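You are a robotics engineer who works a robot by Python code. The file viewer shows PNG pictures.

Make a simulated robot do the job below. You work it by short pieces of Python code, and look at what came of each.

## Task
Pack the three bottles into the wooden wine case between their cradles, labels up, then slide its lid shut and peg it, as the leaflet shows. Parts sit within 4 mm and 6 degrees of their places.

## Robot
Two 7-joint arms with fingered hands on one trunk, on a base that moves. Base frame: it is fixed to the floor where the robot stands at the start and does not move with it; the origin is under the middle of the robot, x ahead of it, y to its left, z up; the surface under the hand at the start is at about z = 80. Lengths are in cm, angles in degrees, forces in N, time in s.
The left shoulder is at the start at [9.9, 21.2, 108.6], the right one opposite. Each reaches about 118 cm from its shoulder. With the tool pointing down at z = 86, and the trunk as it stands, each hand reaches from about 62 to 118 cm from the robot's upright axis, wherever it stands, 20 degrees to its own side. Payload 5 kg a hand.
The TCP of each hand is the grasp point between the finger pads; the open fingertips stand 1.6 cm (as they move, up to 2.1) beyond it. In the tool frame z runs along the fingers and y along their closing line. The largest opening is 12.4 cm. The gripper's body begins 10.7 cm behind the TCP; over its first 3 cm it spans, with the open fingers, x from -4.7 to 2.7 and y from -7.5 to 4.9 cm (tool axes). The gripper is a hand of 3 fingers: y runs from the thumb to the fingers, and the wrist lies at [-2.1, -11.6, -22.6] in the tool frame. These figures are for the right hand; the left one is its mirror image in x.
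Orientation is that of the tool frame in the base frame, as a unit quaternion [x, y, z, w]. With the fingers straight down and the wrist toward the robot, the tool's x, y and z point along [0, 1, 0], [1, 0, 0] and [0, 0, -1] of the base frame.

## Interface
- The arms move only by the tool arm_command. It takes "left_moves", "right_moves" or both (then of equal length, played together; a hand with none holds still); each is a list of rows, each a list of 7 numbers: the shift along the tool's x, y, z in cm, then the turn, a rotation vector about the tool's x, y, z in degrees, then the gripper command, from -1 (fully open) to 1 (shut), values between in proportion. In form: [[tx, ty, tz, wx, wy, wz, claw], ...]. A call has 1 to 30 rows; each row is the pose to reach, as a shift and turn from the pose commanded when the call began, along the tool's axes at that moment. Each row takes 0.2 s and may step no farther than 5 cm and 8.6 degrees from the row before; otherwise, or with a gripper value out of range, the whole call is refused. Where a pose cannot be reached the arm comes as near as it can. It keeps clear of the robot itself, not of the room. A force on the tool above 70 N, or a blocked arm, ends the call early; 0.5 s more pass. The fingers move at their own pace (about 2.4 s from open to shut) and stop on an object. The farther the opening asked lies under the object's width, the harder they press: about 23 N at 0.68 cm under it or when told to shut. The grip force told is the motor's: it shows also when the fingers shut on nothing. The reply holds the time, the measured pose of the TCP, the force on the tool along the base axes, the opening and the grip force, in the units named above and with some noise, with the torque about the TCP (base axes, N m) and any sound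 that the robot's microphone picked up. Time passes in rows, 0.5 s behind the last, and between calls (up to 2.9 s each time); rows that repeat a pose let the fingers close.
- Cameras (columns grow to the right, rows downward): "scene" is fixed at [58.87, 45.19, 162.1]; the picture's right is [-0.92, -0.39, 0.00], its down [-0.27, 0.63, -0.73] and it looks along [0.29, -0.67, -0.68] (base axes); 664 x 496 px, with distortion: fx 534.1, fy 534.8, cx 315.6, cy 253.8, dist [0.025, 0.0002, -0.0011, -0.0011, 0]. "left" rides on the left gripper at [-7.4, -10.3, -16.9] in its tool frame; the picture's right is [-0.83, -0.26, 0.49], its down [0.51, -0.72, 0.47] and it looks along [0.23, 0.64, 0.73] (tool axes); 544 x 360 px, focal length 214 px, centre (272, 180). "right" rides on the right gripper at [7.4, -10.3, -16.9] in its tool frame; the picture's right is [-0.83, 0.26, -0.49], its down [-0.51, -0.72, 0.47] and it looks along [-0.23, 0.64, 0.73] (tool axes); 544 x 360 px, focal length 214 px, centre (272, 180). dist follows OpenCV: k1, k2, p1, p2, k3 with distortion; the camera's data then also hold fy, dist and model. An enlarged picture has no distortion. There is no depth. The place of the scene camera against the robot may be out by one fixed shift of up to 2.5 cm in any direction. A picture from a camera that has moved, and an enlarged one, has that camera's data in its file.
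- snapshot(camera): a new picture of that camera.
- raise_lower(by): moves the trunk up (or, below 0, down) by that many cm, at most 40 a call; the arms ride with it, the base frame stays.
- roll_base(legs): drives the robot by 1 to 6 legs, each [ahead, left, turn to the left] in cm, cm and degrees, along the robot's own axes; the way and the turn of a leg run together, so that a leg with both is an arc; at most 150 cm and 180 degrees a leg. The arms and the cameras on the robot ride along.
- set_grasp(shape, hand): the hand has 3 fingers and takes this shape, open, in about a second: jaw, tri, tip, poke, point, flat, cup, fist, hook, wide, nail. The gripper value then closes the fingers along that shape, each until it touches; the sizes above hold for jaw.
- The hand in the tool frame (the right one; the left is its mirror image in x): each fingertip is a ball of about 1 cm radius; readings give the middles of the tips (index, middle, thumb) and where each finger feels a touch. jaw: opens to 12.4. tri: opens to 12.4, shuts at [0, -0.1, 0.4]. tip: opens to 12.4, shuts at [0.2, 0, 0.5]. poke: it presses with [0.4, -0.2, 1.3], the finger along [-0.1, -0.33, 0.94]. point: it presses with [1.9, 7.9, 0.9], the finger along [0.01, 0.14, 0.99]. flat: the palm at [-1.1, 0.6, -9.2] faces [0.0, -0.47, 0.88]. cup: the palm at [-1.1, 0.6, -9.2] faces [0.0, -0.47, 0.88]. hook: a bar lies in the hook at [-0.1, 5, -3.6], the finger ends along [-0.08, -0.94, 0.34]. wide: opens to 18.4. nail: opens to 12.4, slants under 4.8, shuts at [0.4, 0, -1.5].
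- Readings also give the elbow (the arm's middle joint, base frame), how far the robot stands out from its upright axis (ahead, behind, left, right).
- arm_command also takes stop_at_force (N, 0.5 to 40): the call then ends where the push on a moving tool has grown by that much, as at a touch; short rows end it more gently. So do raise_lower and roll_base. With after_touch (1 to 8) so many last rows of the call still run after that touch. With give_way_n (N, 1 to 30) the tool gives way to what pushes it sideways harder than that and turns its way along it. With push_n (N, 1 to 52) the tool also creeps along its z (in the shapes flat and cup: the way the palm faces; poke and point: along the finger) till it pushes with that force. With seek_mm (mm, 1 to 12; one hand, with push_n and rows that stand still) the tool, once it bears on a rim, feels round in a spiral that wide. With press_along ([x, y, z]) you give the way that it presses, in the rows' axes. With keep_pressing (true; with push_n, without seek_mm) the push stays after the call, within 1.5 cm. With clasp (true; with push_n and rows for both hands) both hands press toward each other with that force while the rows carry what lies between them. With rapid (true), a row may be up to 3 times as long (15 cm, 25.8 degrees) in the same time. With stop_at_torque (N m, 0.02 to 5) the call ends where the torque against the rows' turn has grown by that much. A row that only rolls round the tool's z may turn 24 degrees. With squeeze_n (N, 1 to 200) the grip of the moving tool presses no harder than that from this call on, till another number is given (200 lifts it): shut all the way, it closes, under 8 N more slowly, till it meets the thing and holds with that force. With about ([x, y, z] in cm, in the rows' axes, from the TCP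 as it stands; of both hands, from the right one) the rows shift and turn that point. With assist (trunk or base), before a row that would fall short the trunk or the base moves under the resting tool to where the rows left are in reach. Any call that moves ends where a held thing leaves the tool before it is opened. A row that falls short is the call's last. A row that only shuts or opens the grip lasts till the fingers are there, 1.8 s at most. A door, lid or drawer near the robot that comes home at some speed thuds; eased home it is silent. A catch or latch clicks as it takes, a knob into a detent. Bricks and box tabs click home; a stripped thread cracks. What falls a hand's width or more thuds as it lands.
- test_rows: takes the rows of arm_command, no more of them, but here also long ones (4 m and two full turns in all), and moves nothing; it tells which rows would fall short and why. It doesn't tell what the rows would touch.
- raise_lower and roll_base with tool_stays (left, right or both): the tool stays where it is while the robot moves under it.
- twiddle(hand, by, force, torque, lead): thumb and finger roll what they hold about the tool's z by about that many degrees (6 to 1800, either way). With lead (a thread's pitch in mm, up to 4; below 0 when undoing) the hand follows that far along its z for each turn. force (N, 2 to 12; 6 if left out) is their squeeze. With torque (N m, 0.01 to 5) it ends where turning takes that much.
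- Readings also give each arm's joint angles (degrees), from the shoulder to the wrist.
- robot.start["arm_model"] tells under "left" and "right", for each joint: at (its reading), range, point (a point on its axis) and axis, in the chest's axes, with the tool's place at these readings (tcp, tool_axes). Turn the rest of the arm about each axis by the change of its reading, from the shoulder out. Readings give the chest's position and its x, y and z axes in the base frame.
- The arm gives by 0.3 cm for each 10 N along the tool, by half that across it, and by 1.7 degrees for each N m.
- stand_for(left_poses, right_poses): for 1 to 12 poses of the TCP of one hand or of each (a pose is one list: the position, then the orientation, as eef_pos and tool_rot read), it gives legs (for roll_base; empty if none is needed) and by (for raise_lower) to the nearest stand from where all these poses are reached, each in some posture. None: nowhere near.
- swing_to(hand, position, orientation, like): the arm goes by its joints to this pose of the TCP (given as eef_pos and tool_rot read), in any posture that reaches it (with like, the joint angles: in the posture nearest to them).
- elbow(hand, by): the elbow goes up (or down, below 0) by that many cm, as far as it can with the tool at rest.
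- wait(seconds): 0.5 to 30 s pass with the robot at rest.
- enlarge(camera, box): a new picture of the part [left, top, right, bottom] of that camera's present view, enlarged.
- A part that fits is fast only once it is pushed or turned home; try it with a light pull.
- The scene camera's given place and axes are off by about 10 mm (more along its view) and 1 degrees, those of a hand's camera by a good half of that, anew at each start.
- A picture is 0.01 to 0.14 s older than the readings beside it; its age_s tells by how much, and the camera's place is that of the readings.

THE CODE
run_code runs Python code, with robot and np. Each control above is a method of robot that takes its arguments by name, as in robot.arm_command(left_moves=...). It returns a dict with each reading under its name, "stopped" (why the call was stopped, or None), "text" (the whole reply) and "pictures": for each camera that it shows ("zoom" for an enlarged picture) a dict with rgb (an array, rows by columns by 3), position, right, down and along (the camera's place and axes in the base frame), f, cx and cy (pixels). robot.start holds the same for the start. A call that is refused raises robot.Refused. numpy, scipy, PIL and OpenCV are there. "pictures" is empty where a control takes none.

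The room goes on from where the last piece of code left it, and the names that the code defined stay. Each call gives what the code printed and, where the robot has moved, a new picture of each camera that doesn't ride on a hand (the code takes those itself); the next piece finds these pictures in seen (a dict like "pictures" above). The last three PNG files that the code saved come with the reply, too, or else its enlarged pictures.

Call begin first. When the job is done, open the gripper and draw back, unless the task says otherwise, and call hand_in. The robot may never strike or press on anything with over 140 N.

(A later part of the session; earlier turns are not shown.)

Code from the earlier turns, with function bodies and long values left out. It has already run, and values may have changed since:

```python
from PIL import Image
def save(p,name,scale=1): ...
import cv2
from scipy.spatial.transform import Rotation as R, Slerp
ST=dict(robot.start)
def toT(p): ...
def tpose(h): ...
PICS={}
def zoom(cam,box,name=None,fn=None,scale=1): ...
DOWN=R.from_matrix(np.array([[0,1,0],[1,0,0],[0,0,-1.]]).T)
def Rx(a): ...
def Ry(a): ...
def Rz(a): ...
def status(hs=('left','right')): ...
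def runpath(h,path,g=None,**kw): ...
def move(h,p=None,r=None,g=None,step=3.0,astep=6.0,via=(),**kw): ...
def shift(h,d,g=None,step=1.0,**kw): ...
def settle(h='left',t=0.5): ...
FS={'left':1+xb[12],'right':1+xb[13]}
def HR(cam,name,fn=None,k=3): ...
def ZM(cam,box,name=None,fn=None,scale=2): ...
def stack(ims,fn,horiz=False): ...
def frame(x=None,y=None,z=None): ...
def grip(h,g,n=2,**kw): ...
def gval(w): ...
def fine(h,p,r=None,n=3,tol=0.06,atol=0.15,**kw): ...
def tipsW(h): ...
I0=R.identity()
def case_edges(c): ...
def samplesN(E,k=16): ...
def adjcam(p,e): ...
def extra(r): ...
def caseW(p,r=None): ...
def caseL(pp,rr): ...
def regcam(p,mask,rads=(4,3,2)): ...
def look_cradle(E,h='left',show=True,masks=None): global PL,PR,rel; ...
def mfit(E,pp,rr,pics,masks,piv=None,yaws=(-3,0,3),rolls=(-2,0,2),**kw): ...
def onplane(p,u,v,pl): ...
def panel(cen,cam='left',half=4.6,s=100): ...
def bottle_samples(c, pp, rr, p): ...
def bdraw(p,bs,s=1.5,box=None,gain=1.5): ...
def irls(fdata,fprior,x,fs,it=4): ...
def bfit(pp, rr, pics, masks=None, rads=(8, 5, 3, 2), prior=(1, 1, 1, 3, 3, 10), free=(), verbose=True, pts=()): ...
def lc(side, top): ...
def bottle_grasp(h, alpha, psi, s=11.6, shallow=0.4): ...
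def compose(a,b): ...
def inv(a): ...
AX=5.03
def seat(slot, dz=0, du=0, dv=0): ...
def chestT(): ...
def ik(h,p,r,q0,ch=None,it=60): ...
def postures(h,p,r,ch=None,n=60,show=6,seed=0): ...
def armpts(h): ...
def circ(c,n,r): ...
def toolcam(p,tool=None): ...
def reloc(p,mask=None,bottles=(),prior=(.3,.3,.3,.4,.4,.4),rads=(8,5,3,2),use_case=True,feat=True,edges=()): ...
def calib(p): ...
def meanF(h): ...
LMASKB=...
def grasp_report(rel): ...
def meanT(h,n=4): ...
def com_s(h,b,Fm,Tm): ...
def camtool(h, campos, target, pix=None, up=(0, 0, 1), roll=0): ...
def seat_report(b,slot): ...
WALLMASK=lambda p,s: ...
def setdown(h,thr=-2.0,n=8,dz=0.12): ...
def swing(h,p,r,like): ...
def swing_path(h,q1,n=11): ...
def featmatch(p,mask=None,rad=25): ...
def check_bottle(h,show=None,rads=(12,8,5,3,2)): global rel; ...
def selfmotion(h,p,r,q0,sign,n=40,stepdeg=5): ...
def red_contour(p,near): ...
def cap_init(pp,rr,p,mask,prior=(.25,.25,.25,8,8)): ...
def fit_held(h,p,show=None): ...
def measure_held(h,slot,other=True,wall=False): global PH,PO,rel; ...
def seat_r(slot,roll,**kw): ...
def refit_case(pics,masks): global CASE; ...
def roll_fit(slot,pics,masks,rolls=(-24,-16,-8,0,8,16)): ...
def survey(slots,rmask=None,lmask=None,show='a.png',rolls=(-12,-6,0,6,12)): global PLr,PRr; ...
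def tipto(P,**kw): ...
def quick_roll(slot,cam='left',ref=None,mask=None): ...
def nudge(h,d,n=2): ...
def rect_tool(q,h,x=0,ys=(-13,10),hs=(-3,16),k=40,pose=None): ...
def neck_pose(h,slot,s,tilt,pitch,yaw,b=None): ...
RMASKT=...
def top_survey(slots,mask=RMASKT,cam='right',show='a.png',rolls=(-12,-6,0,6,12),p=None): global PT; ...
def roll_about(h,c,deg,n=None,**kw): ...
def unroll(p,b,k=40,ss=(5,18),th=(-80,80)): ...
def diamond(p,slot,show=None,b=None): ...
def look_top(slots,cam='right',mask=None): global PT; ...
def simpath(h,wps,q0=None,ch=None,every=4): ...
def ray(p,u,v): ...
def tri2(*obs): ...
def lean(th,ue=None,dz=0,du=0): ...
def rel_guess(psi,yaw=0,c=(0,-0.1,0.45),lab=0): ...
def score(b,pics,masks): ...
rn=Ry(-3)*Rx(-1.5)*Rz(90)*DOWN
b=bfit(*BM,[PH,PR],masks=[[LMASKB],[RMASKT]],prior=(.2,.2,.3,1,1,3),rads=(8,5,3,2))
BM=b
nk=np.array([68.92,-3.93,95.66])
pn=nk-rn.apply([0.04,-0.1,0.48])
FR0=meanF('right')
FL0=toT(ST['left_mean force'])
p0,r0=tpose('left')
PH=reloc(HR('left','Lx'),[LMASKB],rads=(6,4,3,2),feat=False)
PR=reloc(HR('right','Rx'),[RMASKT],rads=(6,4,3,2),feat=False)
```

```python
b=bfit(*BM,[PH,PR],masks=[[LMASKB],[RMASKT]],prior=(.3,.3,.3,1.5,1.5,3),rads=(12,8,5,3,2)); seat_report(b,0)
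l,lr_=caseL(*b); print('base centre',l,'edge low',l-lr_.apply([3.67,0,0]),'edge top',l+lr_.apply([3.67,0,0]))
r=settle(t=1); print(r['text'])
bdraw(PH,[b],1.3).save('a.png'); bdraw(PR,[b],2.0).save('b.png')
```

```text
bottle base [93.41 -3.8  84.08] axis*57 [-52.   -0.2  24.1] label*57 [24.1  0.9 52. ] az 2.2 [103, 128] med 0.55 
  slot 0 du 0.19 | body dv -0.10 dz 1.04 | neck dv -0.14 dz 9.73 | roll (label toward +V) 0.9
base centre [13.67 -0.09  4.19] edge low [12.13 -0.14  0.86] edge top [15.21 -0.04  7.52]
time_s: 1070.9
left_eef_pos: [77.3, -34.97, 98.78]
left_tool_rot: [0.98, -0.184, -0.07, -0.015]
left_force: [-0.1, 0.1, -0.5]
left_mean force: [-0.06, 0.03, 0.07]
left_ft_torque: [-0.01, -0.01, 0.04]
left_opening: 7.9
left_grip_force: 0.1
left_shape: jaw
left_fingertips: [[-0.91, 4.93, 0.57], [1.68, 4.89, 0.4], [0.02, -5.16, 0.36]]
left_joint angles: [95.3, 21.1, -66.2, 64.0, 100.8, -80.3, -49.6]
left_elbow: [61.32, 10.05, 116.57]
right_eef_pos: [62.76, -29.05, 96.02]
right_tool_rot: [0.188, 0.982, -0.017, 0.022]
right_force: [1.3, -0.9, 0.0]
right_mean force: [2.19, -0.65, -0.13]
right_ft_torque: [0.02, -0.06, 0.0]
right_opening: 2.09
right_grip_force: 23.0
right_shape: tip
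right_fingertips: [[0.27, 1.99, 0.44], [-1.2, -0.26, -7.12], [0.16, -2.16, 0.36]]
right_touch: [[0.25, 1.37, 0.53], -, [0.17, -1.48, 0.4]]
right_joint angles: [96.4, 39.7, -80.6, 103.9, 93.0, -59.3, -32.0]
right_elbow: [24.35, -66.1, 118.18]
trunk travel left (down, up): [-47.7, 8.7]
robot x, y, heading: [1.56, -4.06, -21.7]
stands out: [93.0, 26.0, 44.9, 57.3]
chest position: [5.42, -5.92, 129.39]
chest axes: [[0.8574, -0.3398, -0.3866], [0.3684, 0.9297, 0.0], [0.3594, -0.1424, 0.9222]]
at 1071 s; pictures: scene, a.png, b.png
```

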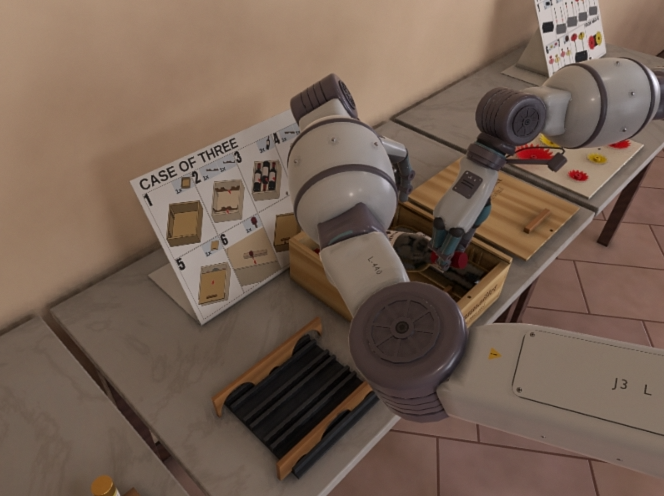

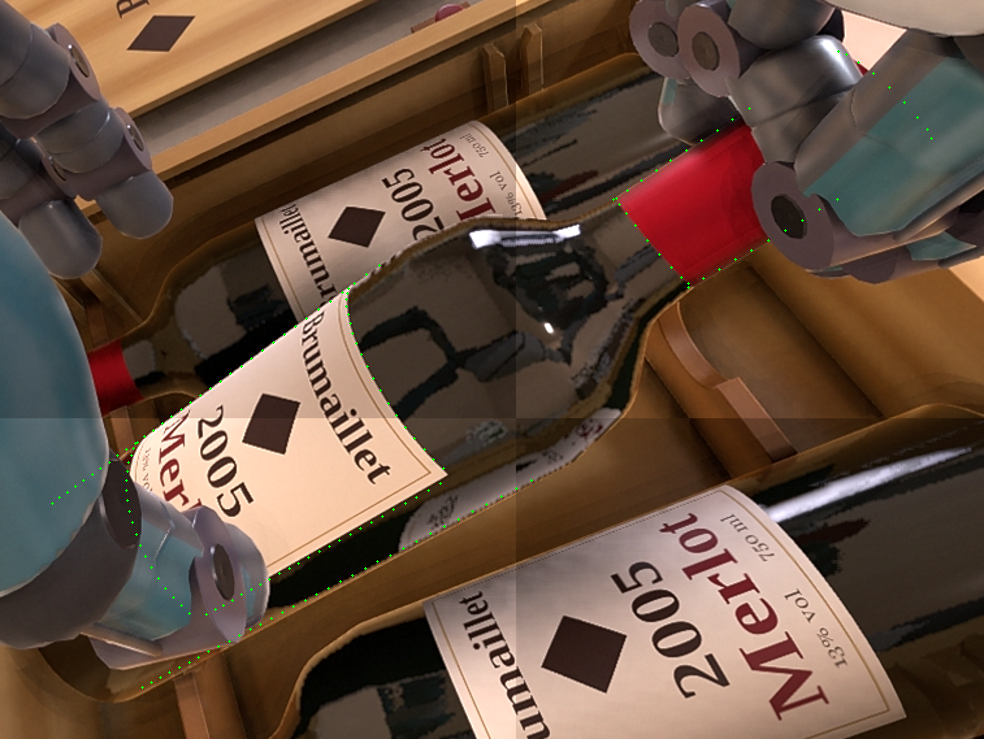

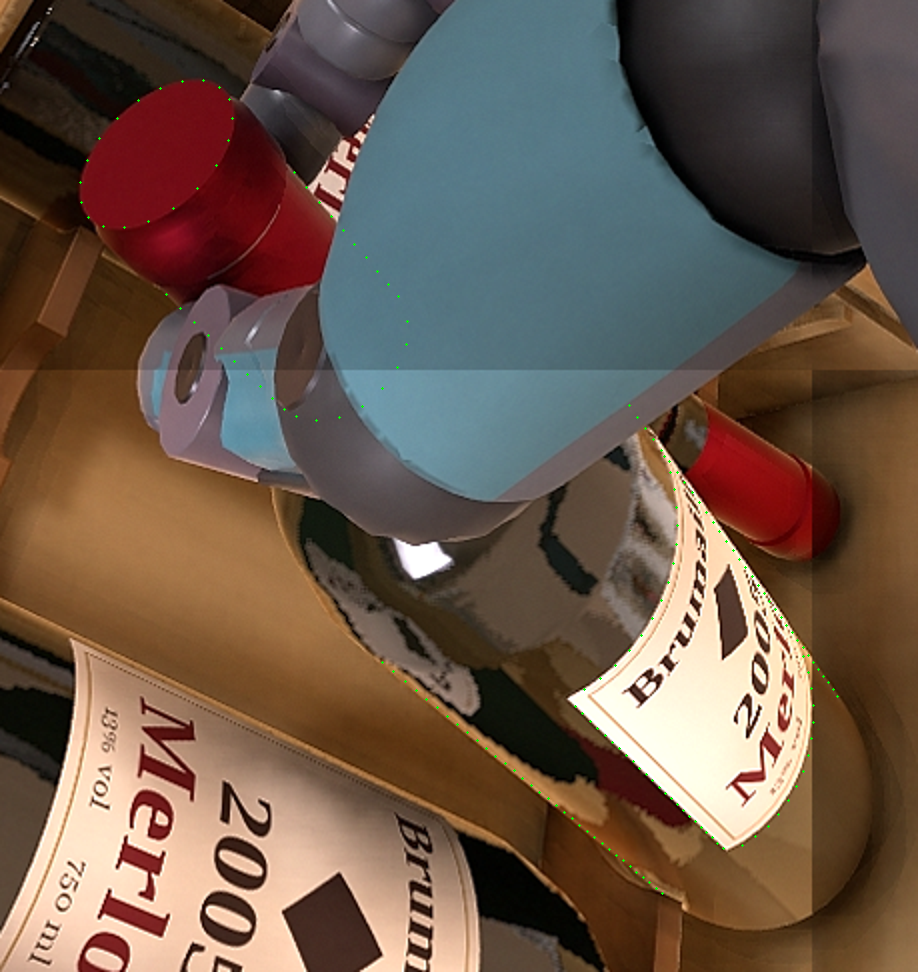

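```python
BM=b
tp=tipsW('right'); cpin=(tp[0]+tp[2])/2; sP=float((cpin-b[0])@b[1].apply([0,0,1])); print('pinch',cpin,'s',sP,'off axis',cpin-b[0]-b[1].apply([0,0,sP]))
for d in ([0,0,0.2],[0,0,-0.2],[0,0,-0.2],[0,0,-0.2],[0,0,-0.2]):
    F_=nudge('right',d); print(d,F_,tpose('right')[0],toT(ST['right_ft_torque']),ST['right_touch'])
```

```text
pinch [68.85 -4.   95.61] s 27.137052494304324 off axis [ 0.06 -0.09  0.13]
[0, 0, 0.2] [ 2.6  -0.11 -0.1 ] [69.02 -3.76 96.14] [0.   0.   0.02] [[0.32, 1.32, 0.54], None, [0.18, -1.53, 0.4]]
[0, 0, -0.2] [2.13 0.34 0.22] [68.98 -3.69 95.99] [ 0.01 -0.05  0.  ] [[0.37, 1.42, 0.48], None, [0.19, -1.47, 0.37]]
[0, 0, -0.2] [ 0.73  0.17 -0.08] [69.1  -3.69 95.92] [0.03 0.   0.04] [[0.3, 1.41, 0.46], None, [0.17, -1.5, 0.42]]
[0, 0, -0.2] [0.24 0.12 0.34] [69.08 -3.77 95.82] [ 0.01 -0.02  0.06] [[0.28, 1.35, 0.51], None, [0.23, -1.56, 0.41]]
[0, 0, -0.2] [0.14 0.08 0.2 ] [68.99 -3.83 95.59] [-0.02 -0.01  0.04] [[0.32, 1.41, 0.52], None, [0.19, -1.47, 0.36]]
at 1076 s; pictures: scene
```

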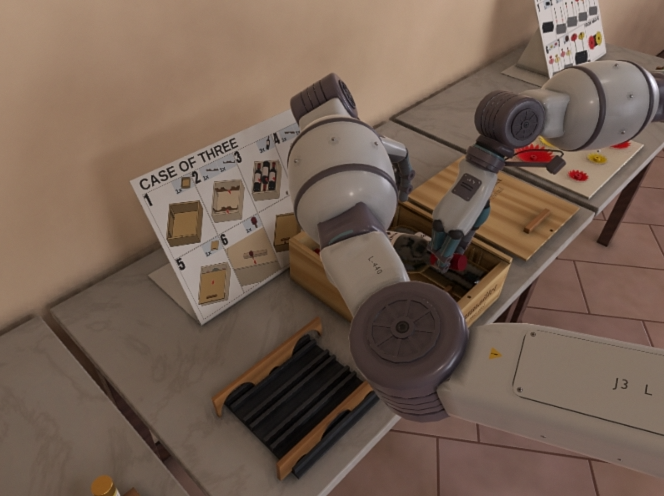

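```python
tp=tipsW('right'); cpin=(tp[0]+tp[2])/2; offp=tpose('right')[0]-cpin; rn=tpose('right')[1]; print(offp)
def pin(th,du=0):
    bb=lean(th,du=du); return bb[0]+bb[1].apply([0.13,0,sP])+offp
print(tpose('right')[0],[ (t,pin(t).round(2)) for t in (24,22,20,18,16,14,12,10,8,6,4,2,0)])
def lookM(th,show=True):
    global PH,PR,BM
    settle(); PH=reloc(HR('left','Lx'),[LMASKB],rads=(6,4,3,2),feat=False); PR=reloc(HR('right','Rx'),[RMASKT],rads=(6,4,3,2),feat=False)
    g=lean(th); tp=tipsW('right'); g=(g[0]+((tp[0]+tp[2])/2-g[0]-g[1].apply([0.13,0,sP]))*[1,0,0],g[1])
    best=None
    for ro in (-6,0,6):
        b=bfit(g[0],g[1]*Rz(ro),[PH,PR],masks=[[LMASKB],[RMASKT]],prior=(.3,.3,.3,1.5,1.5,4),rads=(12,8,5,3,2),verbose=False); s=score(b,[PH,PR],[[LMASKB],[RMASKT]])
        if best is None or s>best[0]: best=(s,b)
    b=BM=best[1]; seat_report(b,0); l,lr_=caseL(*b)
    print('  score %.0f'%best[0],'pitch %.1f'%np.degrees(np.arcsin(lr_.apply([0,0,1])[2])),'base top edge',l+lr_.apply([3.67,0,0]),'lip low',l+lr_.apply([-1.53,0,29.7]),'pinch in bottle',b[1].inv().apply((tp[0]+tp[2])/2-b[0]))
    if show: bdraw(PH,[b],1.2).save('a.png'); save(PR,'b.png',0.7)
runpath('right',[(pin(t,du),rn) for t,du in ((23,.5),(22,.4),(21,.3),(20,.22),(19,.16),(18,.1),(17,.05),(16,0),(16,0))],stop_at_force=7)
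print(meanF('right'),ST['right_touch']); status('right'); lookM(16)
```

```text
[0.23 0.14 0.47]
[68.99 -3.83 95.59] [(24, array([68.38, -3.63, 95.87])), (22, array([68.24, -3.63, 94.95])), (20, array([68.11, -3.63, 94.03])), (18, array([68.  , -3.63, 93.14])), (16, array([67.91, -3.64, 92.25])), (14, array([67.83, -3.64, 91.38])), (12, array([67.76, -3.64, 90.52])), (10, array([67.71, -3.64, 89.67])), (8, array([67.68, -3.64, 88.83])), (6, array([67.66, -3.64, 87.99])), (4, array([67.65, -3.64, 87.17])), (2, array([67.66, -3.64, 86.35])), (0, array([67.69, -3.64, 85.54]))]
[-0.87  0.08 -0.11] [[0.32, 1.4, 0.42], None, [0.25, -1.5, 0.36]]
right p [67.89 -3.49 92.3 ] rv/DOWN [-3.51 -1.31 90.01] F [-0.26  0.11  0.6 ] T [ 0.   -0.17  0.02] open 2.12 grip 23.1
    q [93.3, 39.7, -81.4, 104.4, 89.8, -57.1, -32.0] elbow [ 46.   -52.84 115.96]
left reloc n 0 [417] med 0.17 true tool - reading [ 0.09 -0.1   0.01] [ 0.25 -0.    0.03]
right reloc n 0 [274] med 0.26 true tool - reading [ 0.13 -0.15 -0.02] [-0.09 -0.03 -0.03]
  slot 0 du -0.30 | body dv -0.16 dz 0.47 | neck dv 0.10 dz 6.26 | roll (label toward +V) 0.4
  score 158 pitch 16.2 base top edge [14.98 -0.2   7.77] lip low [-14.99   0.14  11.08] pinch in bottle [ 0.08  0.02 27.15]
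at 1079 s; pictures: scene, a.png, b.png
```

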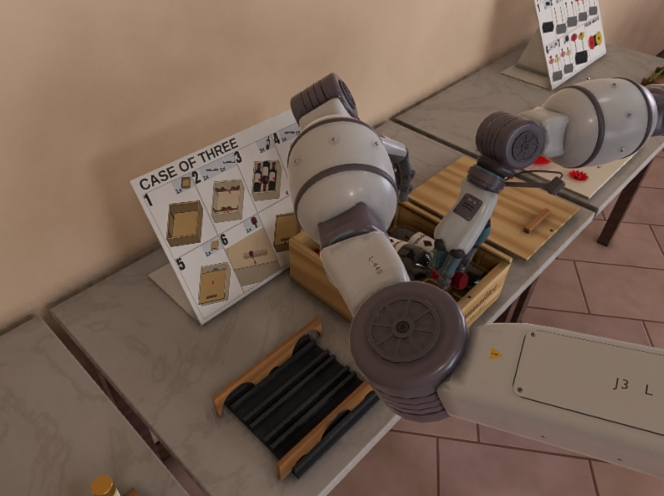

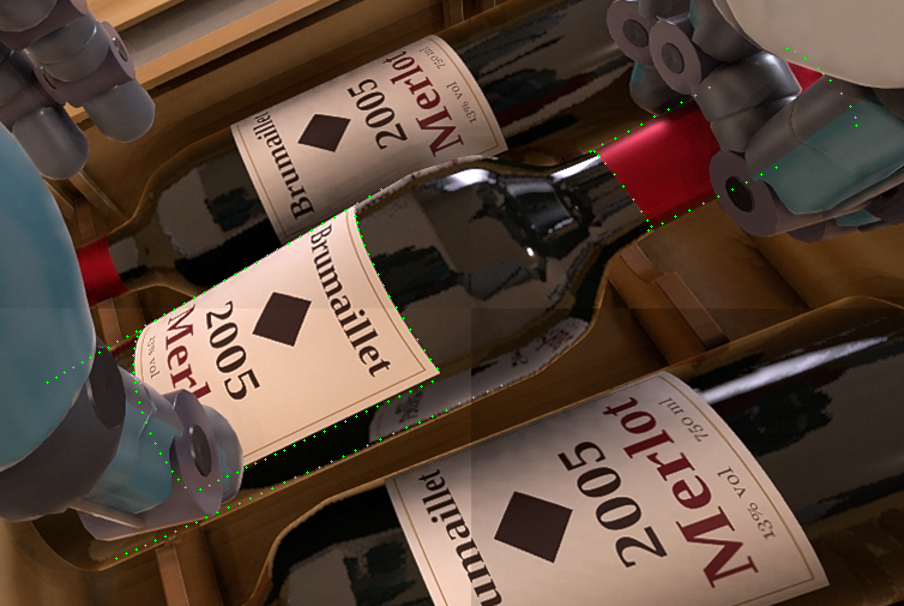

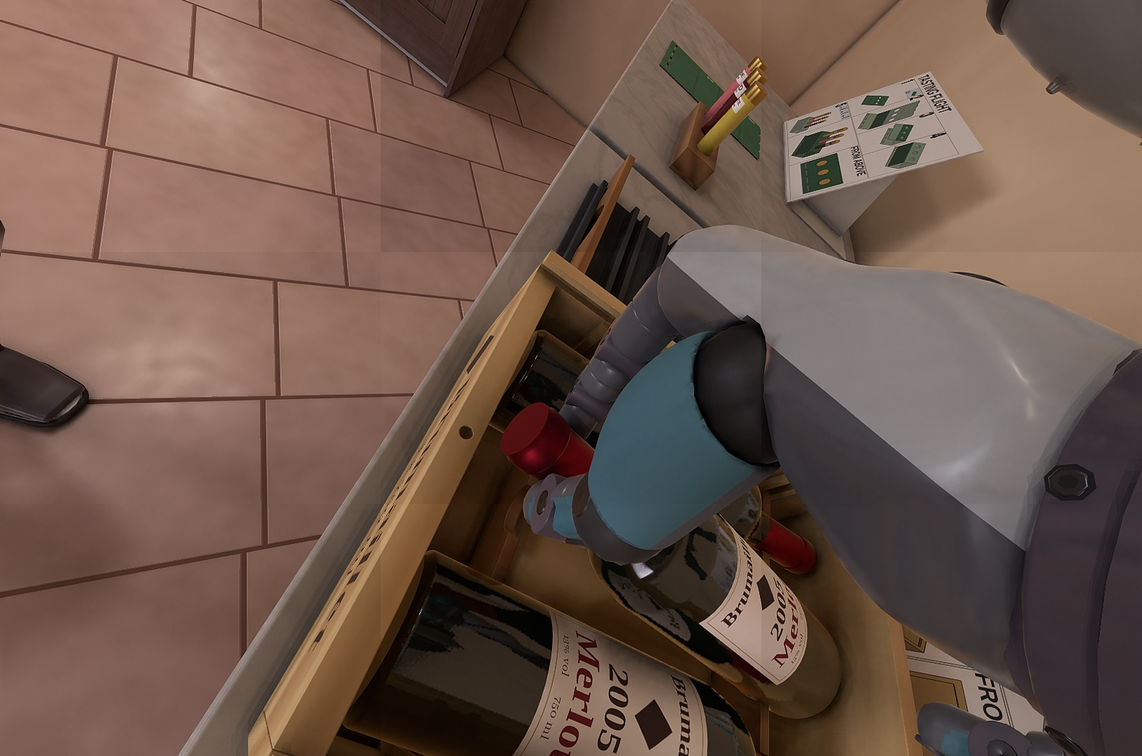

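```python
runpath('right',[(pin(t),rn) for t in list(np.arange(15,6.9,-1))+[7]],stop_at_force=3)
print(meanF('right'),ST['right_touch'],tpose('right')[0])
if not ST['stopped']:
    runpath('right',[(pin(t),rn) for t in (6,5,4,4)],stop_at_force=2.5); print(meanF('right'),ST['right_touch'])
status('right'); lookM(4)
```

```text
[-2.    0.11  0.18] [[0.24, 1.38, 0.43], None, [0.25, -1.51, 0.39]] [67.68 -3.68 88.46]
[-3.65 -0.25 -0.42] [[0.35, 1.36, 0.42], None, [0.21, -1.49, 0.4]]
right p [67.61 -3.56 87.09] rv/DOWN [-3.15 -0.78 89.9 ] F [-3.23 -0.53  0.9 ] T [ 0.02 -0.16 -0.04] open 2.13 grip 23.2
    q [90.0, 39.2, -83.0, 102.4, 88.1, -54.4, -34.0] elbow [ 45.44 -52.18 113.83]
left reloc n 0 [372] med 0.14 true tool - reading [ 0.07 -0.1   0.  ] [ 0.23 -0.05  0.05]
right reloc n 0 [207] med 0.16 true tool - reading [ 0.02 -0.43  0.19] [-0.13 -0.06 -0.04]
  slot 0 du -0.22 | body dv -0.14 dz 0.14 | neck dv -0.04 dz 1.56 | roll (label toward +V) -3.6
  score 119 pitch 3.9 base top edge [14.84 -0.39  8.51] lip low [-15.14   0.08   5.38] pinch in bottle [-0.02  0.1  27.02]
at 1084 s; pictures: scene, a.png, b.png
```

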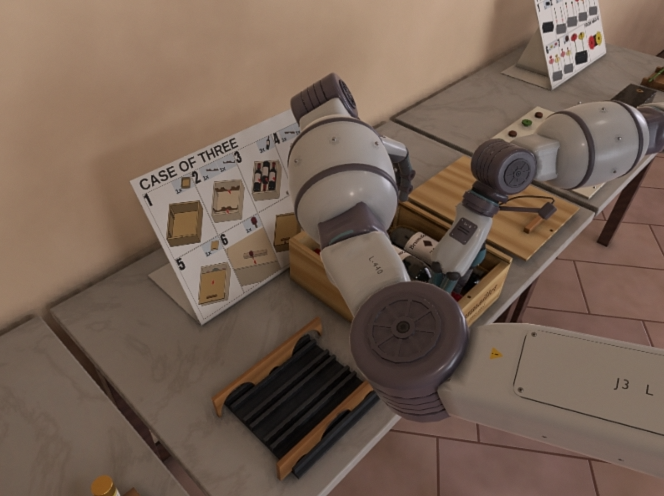

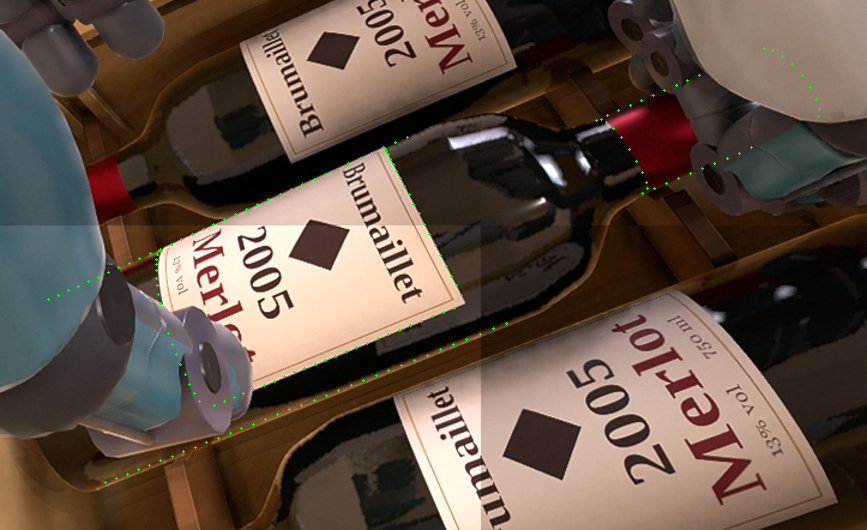

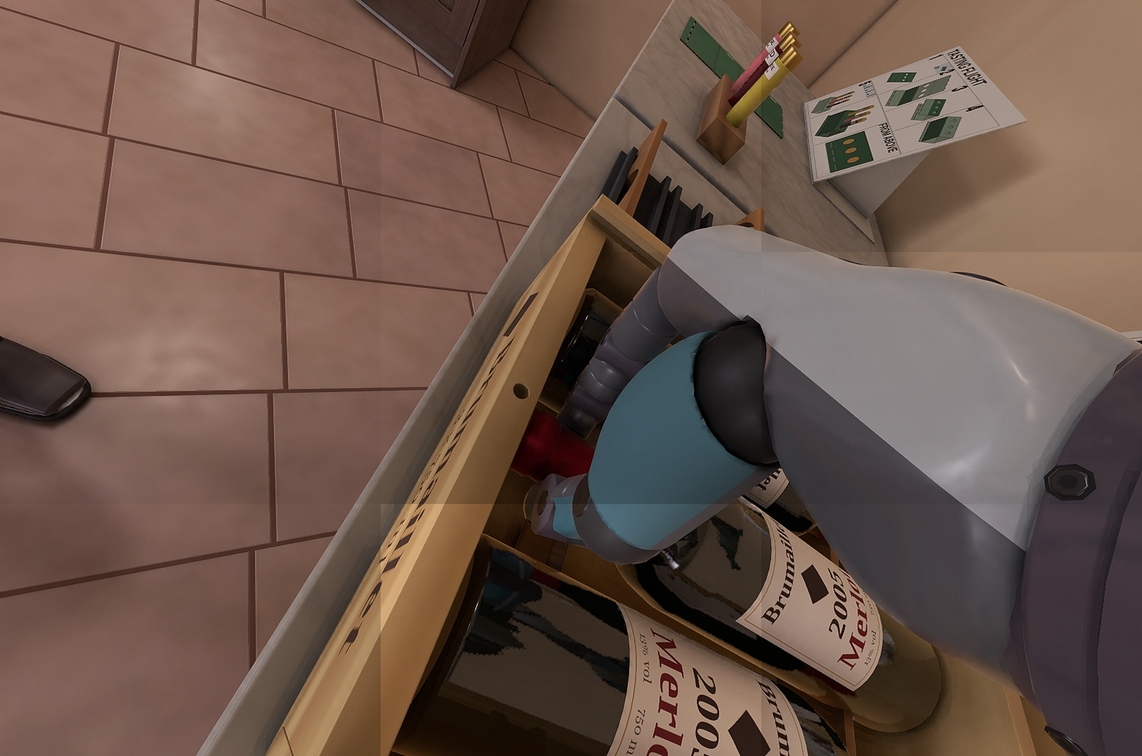

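```python
def noroll(b):
    ax=b[1].apply([0,0,1]); return b[0],frame(z=ax,y=np.cross(ax,[0,0,1]))
def dia_all():
    ims=[]
    for p in (PH,PR):
        ims.append(diamond(p,0,b=noroll(BM)))
    for s in (1,-1): ims.append(diamond(PH,s))
    stack(ims,'c.png',True)
dia_all()
tp=tipsW('right'); c=(tp[0]+tp[2])/2
roll_about('right',c,3); print(nudge('right',[0.25,0,-0.3],3)); status('right'); lookM(3,show=False); dia_all()
```

```text
slot 0 diamond: du 0.01 roll -2.1 area 2.31
  slot 0 diamond: du 0.12 roll -4.3 area 2.35
  slot 1 diamond: du 0.04 roll -10.4 area 2.36
  slot -1 diamond: du 0.11 roll 4.4 area 2.30
[-4.08 -0.15 -0.08]
right p [67.88 -3.64 86.85] rv/DOWN [-5.35  1.18 89.73] F [-3.67  0.59 -0.1 ] T [ 0.02 -0.16 -0.04] open 2.12 grip 23.1
    q [91.6, 38.0, -84.8, 101.8, 86.6, -55.6, -32.1] elbow [ 46.49 -51.23 114.66]
left reloc n 0 [365] med 0.14 true tool - reading [ 0.07 -0.1   0.01] [ 0.24 -0.05  0.04]
right reloc n 0 [212] med 0.15 true tool - reading [ 0.02 -0.3   0.15] [-0.09 -0.15  0.  ]
  slot 0 du 0.04 | body dv -0.07 dz -0.05 | neck dv 0.05 dz 1.32 | roll (label toward +V) -0.1
  score 122 pitch 3.8 base top edge [15.1  -0.1   8.35] lip low [-14.88   0.08   5.13] pinch in bottle [-0.01 -0.08 27.02]
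  slot 0 diamond: du 0.01 roll 1.0 area 2.32
  slot 0 diamond: du 0.26 roll -0.8 area 2.45
  slot 1 diamond: du 0.04 roll -10.4 area 2.36
  slot -1 diamond: du 0.12 roll 4.4 area 2.30
at 1087 s; pictures: scene, c.png
```

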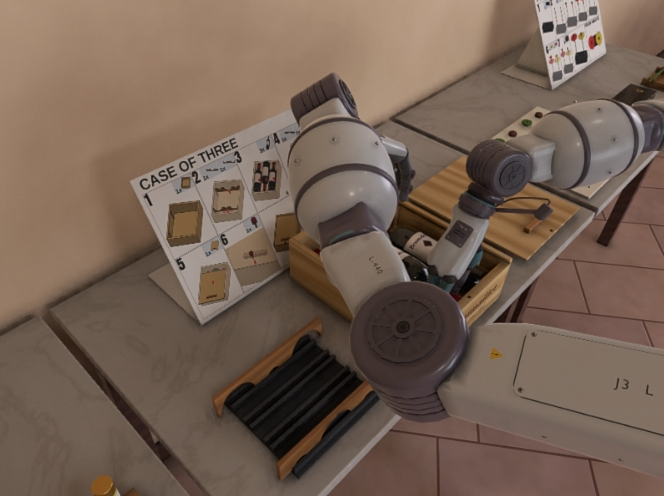

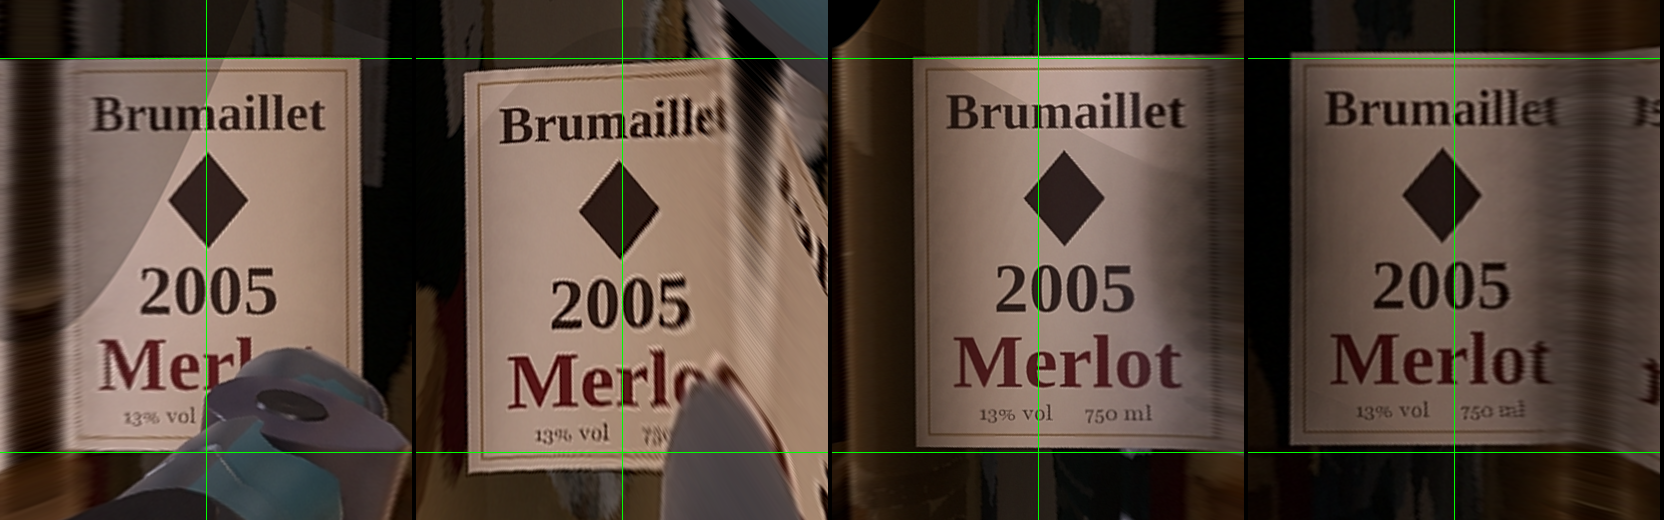

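```python
import glob,os,json
fs=sorted(glob.glob('pics/*.png'),key=lambda f:int(os.path.basename(f).split('_')[0])); print(len(fs),fs[-3:])
im=Image.open(fs[-3]); print(im.info)
```

```text
1358 ['pics/1771_zoom.png', 'pics/1772_zoom.png', 'pics/1773_scene.png']
{}
at 1087 s; pictures: none, as the robot has not moved
```

```python
names=[os.path.basename(f)[:-4] for f in fs]
idx=[(int(n.split('_')[0]),n.split('_')[1]) for n in names]
print([ (i,c) for i,c in idx if c in('left','right') and i>1180])
im=Image.open([f for f in fs if 'left' in f][-1]); print(im.info, im.text if hasattr(im,'text') else None)
print(os.listdir('.')[:20])
```

```text
[(1193, 'left'), (1194, 'right'), (1218, 'right'), (1245, 'right'), (1257, 'right'), (1269, 'right'), (1281, 'right'), (1296, 'right'), (1310, 'right'), (1322, 'right'), (1334, 'right'), (1355, 'left'), (1382, 'left'), (1400, 'left'), (1427, 'left'), (1448, 'left'), (1475, 'left'), (1490, 'left'), (1505, 'left'), (1518, 'left'), (1528, 'right'), (1544, 'left'), (1554, 'right'), (1572, 'left'), (1582, 'right'), (1602, 'left'), (1612, 'right'), (1629, 'right'), (1639, 'left'), (1671, 'left'), (1681, 'right'), (1703, 'left'), (1713, 'right'), (1729, 'left'), (1739, 'right'), (1753, 'left'), (1763, 'right')]
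{} {}
['now.json', '.link', '.new', 'a.png', '.mark', 'c.png', '.shown', 'printed.txt', 'pics', 'b.png']
at 1087 s; pictures: none, as the robot has not moved
```

```python
TG={}
for cam in('left','right'):
    TG[cam]=[]
    for i in range(3):
        for j in range(3):
            W,H,k=544,360,3; z=zoom(cam,[int(np.floor(W*j/k)),int(np.floor(H*i/k)),int(np.ceil(W*(j+1)/k)),int(np.ceil(H*(i+1)/k))]); TG[cam].append((z['f'],z['cx'],z['cy']))
def rebuild(n,cam,p,rv):
    ref=PICS['Lx' if cam=='left' else 'Rx']; W,H,k=544,360,3; out=np.zeros((H*k,W*k,3),np.uint8); f0=ref['f']/FS[cam]
    for t,(f,cx,cy) in enumerate(TG[cam]):
        i,j=divmod(t,3); im=np.asarray(Image.open(glob.glob('pics/*%d_zoom.png'%(n+1+t))[0]).convert('RGB')); s=f/f0
        xs=np.arange(W*j,W*(j+1))+0.5; ys=np.arange(H*i,H*(i+1))+0.5
        mx=((xs-ref['cx'])*s+cx-0.5)[None,:].repeat(H,0).astype('float32'); my=((ys-ref['cy'])*s+cy-0.5)[:,None].repeat(W,1).astype('float32')
        out[H*i:H*(i+1),W*j:W*(j+1)]=cv2.remap(im,mx,my,cv2.INTER_CUBIC,borderMode=cv2.BORDER_REPLICATE)
    q=dict(ref); q['rgb']=out; q['tool']=(np.array(p,float),R.from_rotvec(rv,degrees=True)*DOWN); return toolcam(q)
import io,contextlib
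L=[(1218,'right',(86.68,-8.68,89.19),(-41.31,13.82,91.58)),(1505,'left',(82.69,-3.96,101.5),(-14.96,9.71,-88.59))]+[(n,'right',(78.95,-22.93,99.17),(-2.54,-15.03,19.69)) for n in(1528,1554,1582,1612)]+[(1602,'left',(82.9,-3.95,89.69),(-6.23,6.69,-89.5)),(1639,'left',(82.9,-3.95,89.69),(-6.23,6.69,-89.5))]+[(n,'left',(84.75,-4.06,98.78),(-6.3,6.59,-89.5)) for n in(1671,1703,1729,1753)]
rows=[[],[]]
for n,cam,p,rv in L:
    q=rebuild(n,cam,p,rv)
    with contextlib.redirect_stdout(io.StringIO()): q=reloc(q,[RMASKT if cam=='right' else LMASKB],rads=(6,4,3,2),feat=False)
    print(n,cam)
    for k_,s in enumerate((1,-1)):
        try: rows[k_].append(diamond(q,s).resize((137,173)))
        except Exception as e: print('  no',s)
stack(rows[0],'a.png',True); stack(rows[1],'b.png',True)
```

```text
1218 right
  slot 1 diamond: du 0.06 roll -6.9 area 2.32
  slot -1 diamond: du -0.17 roll -10.7 area 2.40
1505 left
  slot 1 diamond: du 0.02 roll -9.8 area 2.37
  slot -1 diamond: du 0.67 roll -24.6 area 3.18
1528 right
  slot 1 diamond: du 0.03 roll -11.1 area 2.32
  slot -1 diamond: du 0.09 roll -0.1 area 2.36
1554 right
  slot 1 diamond: du 0.02 roll -11.1 area 2.31
  slot -1 diamond: du 0.09 roll -0.0 area 2.36
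1582 right
  slot 1 diamond: du 1.26 roll 29.6 area 0.18
  slot -1 diamond: du 0.09 roll -0.1 area 2.35
1612 right
  slot 1 diamond: du 0.07 roll -20.7 area 7.09
  slot -1 diamond: du 0.09 roll 2.6 area 2.37
1602 left
  slot 1 diamond: du 0.04 roll -10.6 area 2.37
  slot -1 diamond: du -0.16 roll 19.0 area 8.11
1639 left
  slot 1 diamond: du 0.04 roll -10.6 area 2.37
  slot -1 diamond: du -0.16 roll 19.6 area 7.90
1671 left
  slot 1 diamond: du 0.04 roll -10.5 area 2.38
  slot -1 diamond: du 0.11 roll 4.4 area 2.30
1703 left
  slot 1 diamond: du 0.04 roll -10.5 area 2.37
  slot -1 diamond: du 0.11 roll 4.4 area 2.30
1729 left
  slot 1 diamond: du 0.04 roll -10.4 area 2.36
  slot -1 diamond: du 0.12 roll 4.4 area 2.30
1753 left
  slot 1 diamond: du 0.04 roll -10.4 area 2.36
  slot -1 diamond: du 0.12 roll 4.4 area 2.30
at 1087 s; pictures: a.png, b.png
```

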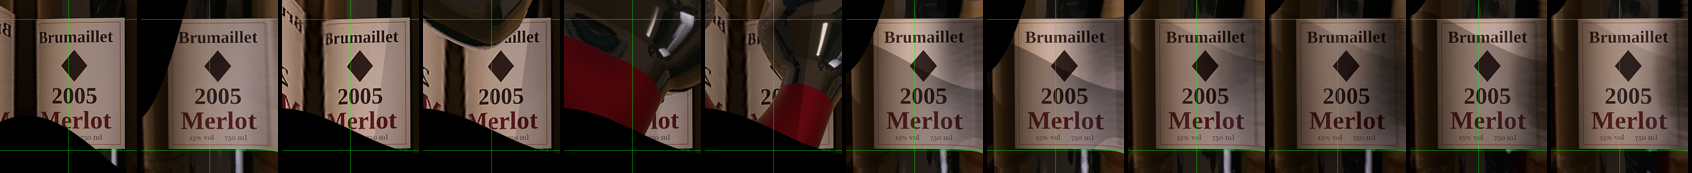

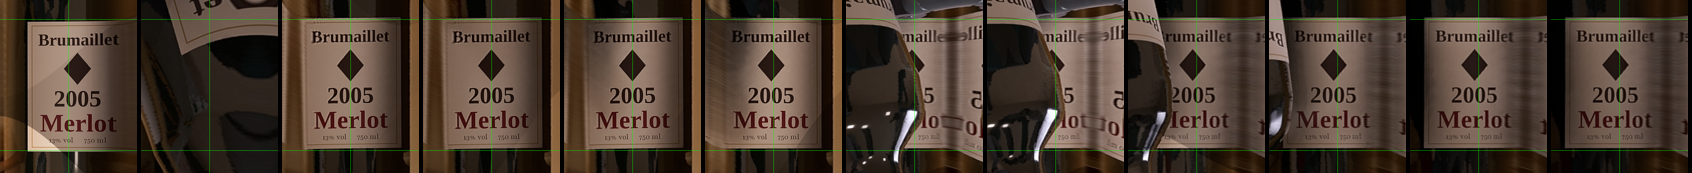

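```python
F1=meanF('right')
for i in range(5):
    F_=nudge('right',[0,0,-0.22]); tp=tipsW('right'); print(F_,'pinch dz',caseL((tp[0]+tp[2])/2,I0)[0]-[0,0,AX],ST['right_touch'])
    if F_[2]>1.0 or abs(F_[1])>1.0 or caseL((tp[0]+tp[2])/2,I0)[0][2]-AX<0.6: break
ZM('right',[200,160,330,280],fn='a.png')
```

```text
[-3.64  0.21  0.2 ] pinch dz [-12.17   0.12   1.24] [[0.32, 1.41, 0.49], None, [0.12, -1.56, 0.44]]
[-4.11  0.18  0.35] pinch dz [-12.19   0.18   0.97] [[0.39, 1.32, 0.55], None, [0.2, -1.55, 0.45]]
[-4.01 -0.04 -0.21] pinch dz [-12.18   0.04   0.66] [[0.31, 1.43, 0.51], None, [0.24, -1.56, 0.31]]
[-4.06 -0.75  0.44] pinch dz [-12.15   0.11   0.52] [[0.33, 1.4, 0.44], None, [0.21, -1.53, 0.4]]
at 1091 s; pictures: scene, a.png
```

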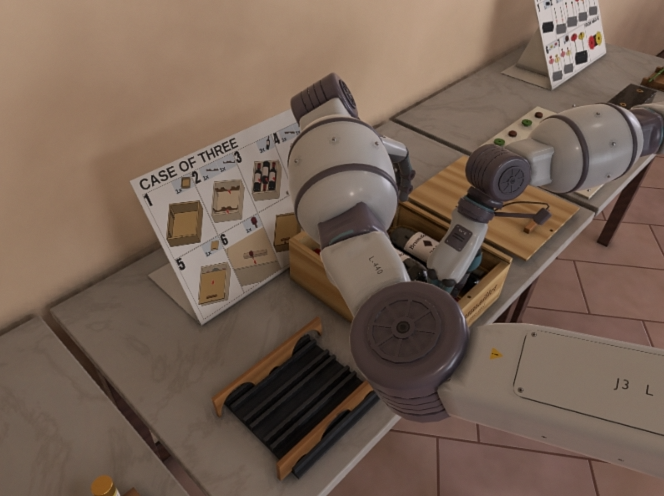

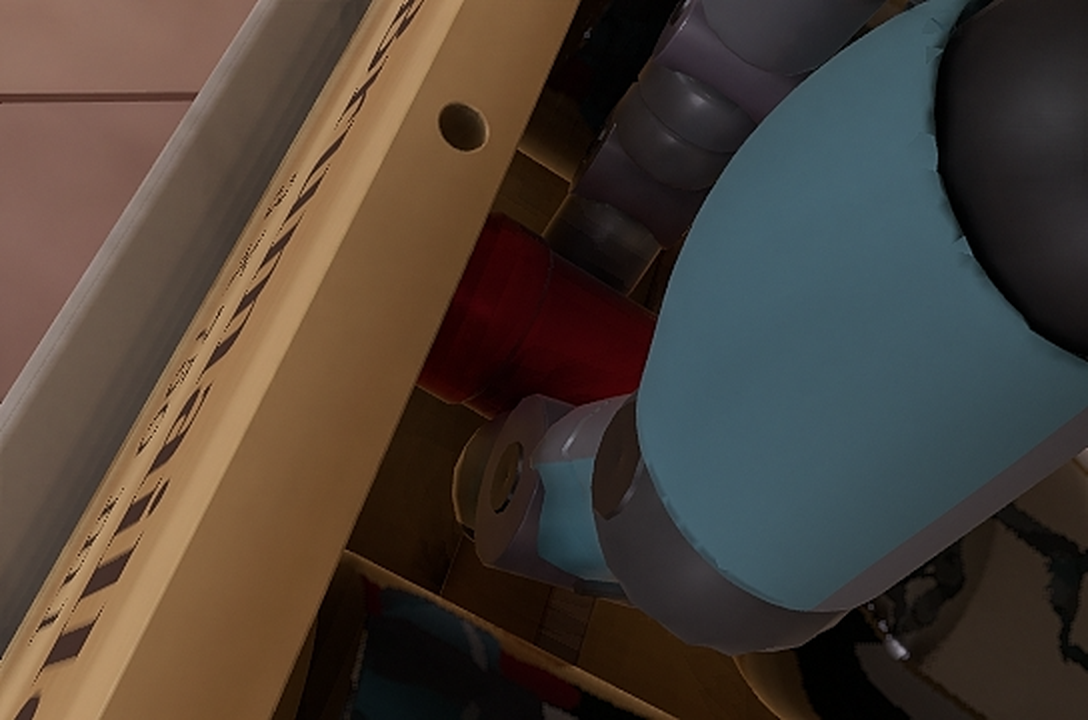

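```python
print(nudge('right',[-0.06,-0.08,0]))
for sq in (8,3,1):
    grip('right',1,4,squeeze_n=sq); print(meanF('right'),ST['right_touch'])
grip('right',gval(3.05),4); print(meanF('right'),ST['right_touch'])
shift('right',[0,0,2.5],step=0.5,stop_at_force=3); print(meanF('right'),ST['right_touch'])
shift('right',[0,0,7],step=1.5,stop_at_force=3)
settle(); PH=reloc(HR('left','Lx'),[LMASKB],rads=(6,4,3,2),feat=False)
stack([diamond(PH,s) for s in (1,0,-1)],'a.png',True); save(PH,'b.png',0.7)
```

```text
[-3.89 -0.23 -0.11]
right opening 2.15 grip 8.7 tips [[0.13, 2.14, 0.45], [-1.2, -0.26, -7.12], [0.06, -2.3, 0.36]] 
[-3.4  -0.18 -0.01] [[0.17, 1.31, 0.47], None, [0.1, -1.55, 0.44]]
right opening 2.06 grip 3.5 tips [[0.28, 2.1, 0.54], [-1.22, -0.34, -6.68], [0.23, -2.37, 0.39]] 
[-2.56 -0.46 -0.45] [[0.24, 1.41, 0.48], None, [0.08, -1.51, 0.51]]
right opening 2.09 grip 0.9 tips [[0.27, 2.14, 0.62], [-1.16, -0.35, -6.03], [0.04, -2.4, 0.4]] 
[ 0.08 -0.29  2.01] [[0.27, 1.45, 0.79], None, [-0.02, -1.42, 0.66]]
right opening 2.83 grip 0.0 tips [[0.1, 2.52, 0.58], [-1.21, -0.37, -5.95], [-0.06, -2.64, 0.44]] 
[ 0.1  -1.92  0.12] [[0.19, 4.5, -1.43], None, None]
[-0.18 -0.18  0.21] None
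left reloc n 0 [415] med 0.17 true tool - reading [ 0.09 -0.11  0.  ] [ 0.27 -0.02  0.02]
  slot 1 diamond: du 0.05 roll -10.5 area 2.36
  slot 0 diamond: du 0.09 roll -4.9 area 2.35
  slot -1 diamond: du 0.12 roll 5.2 area 2.30
at 1108 s; pictures: scene, a.png, b.png
```

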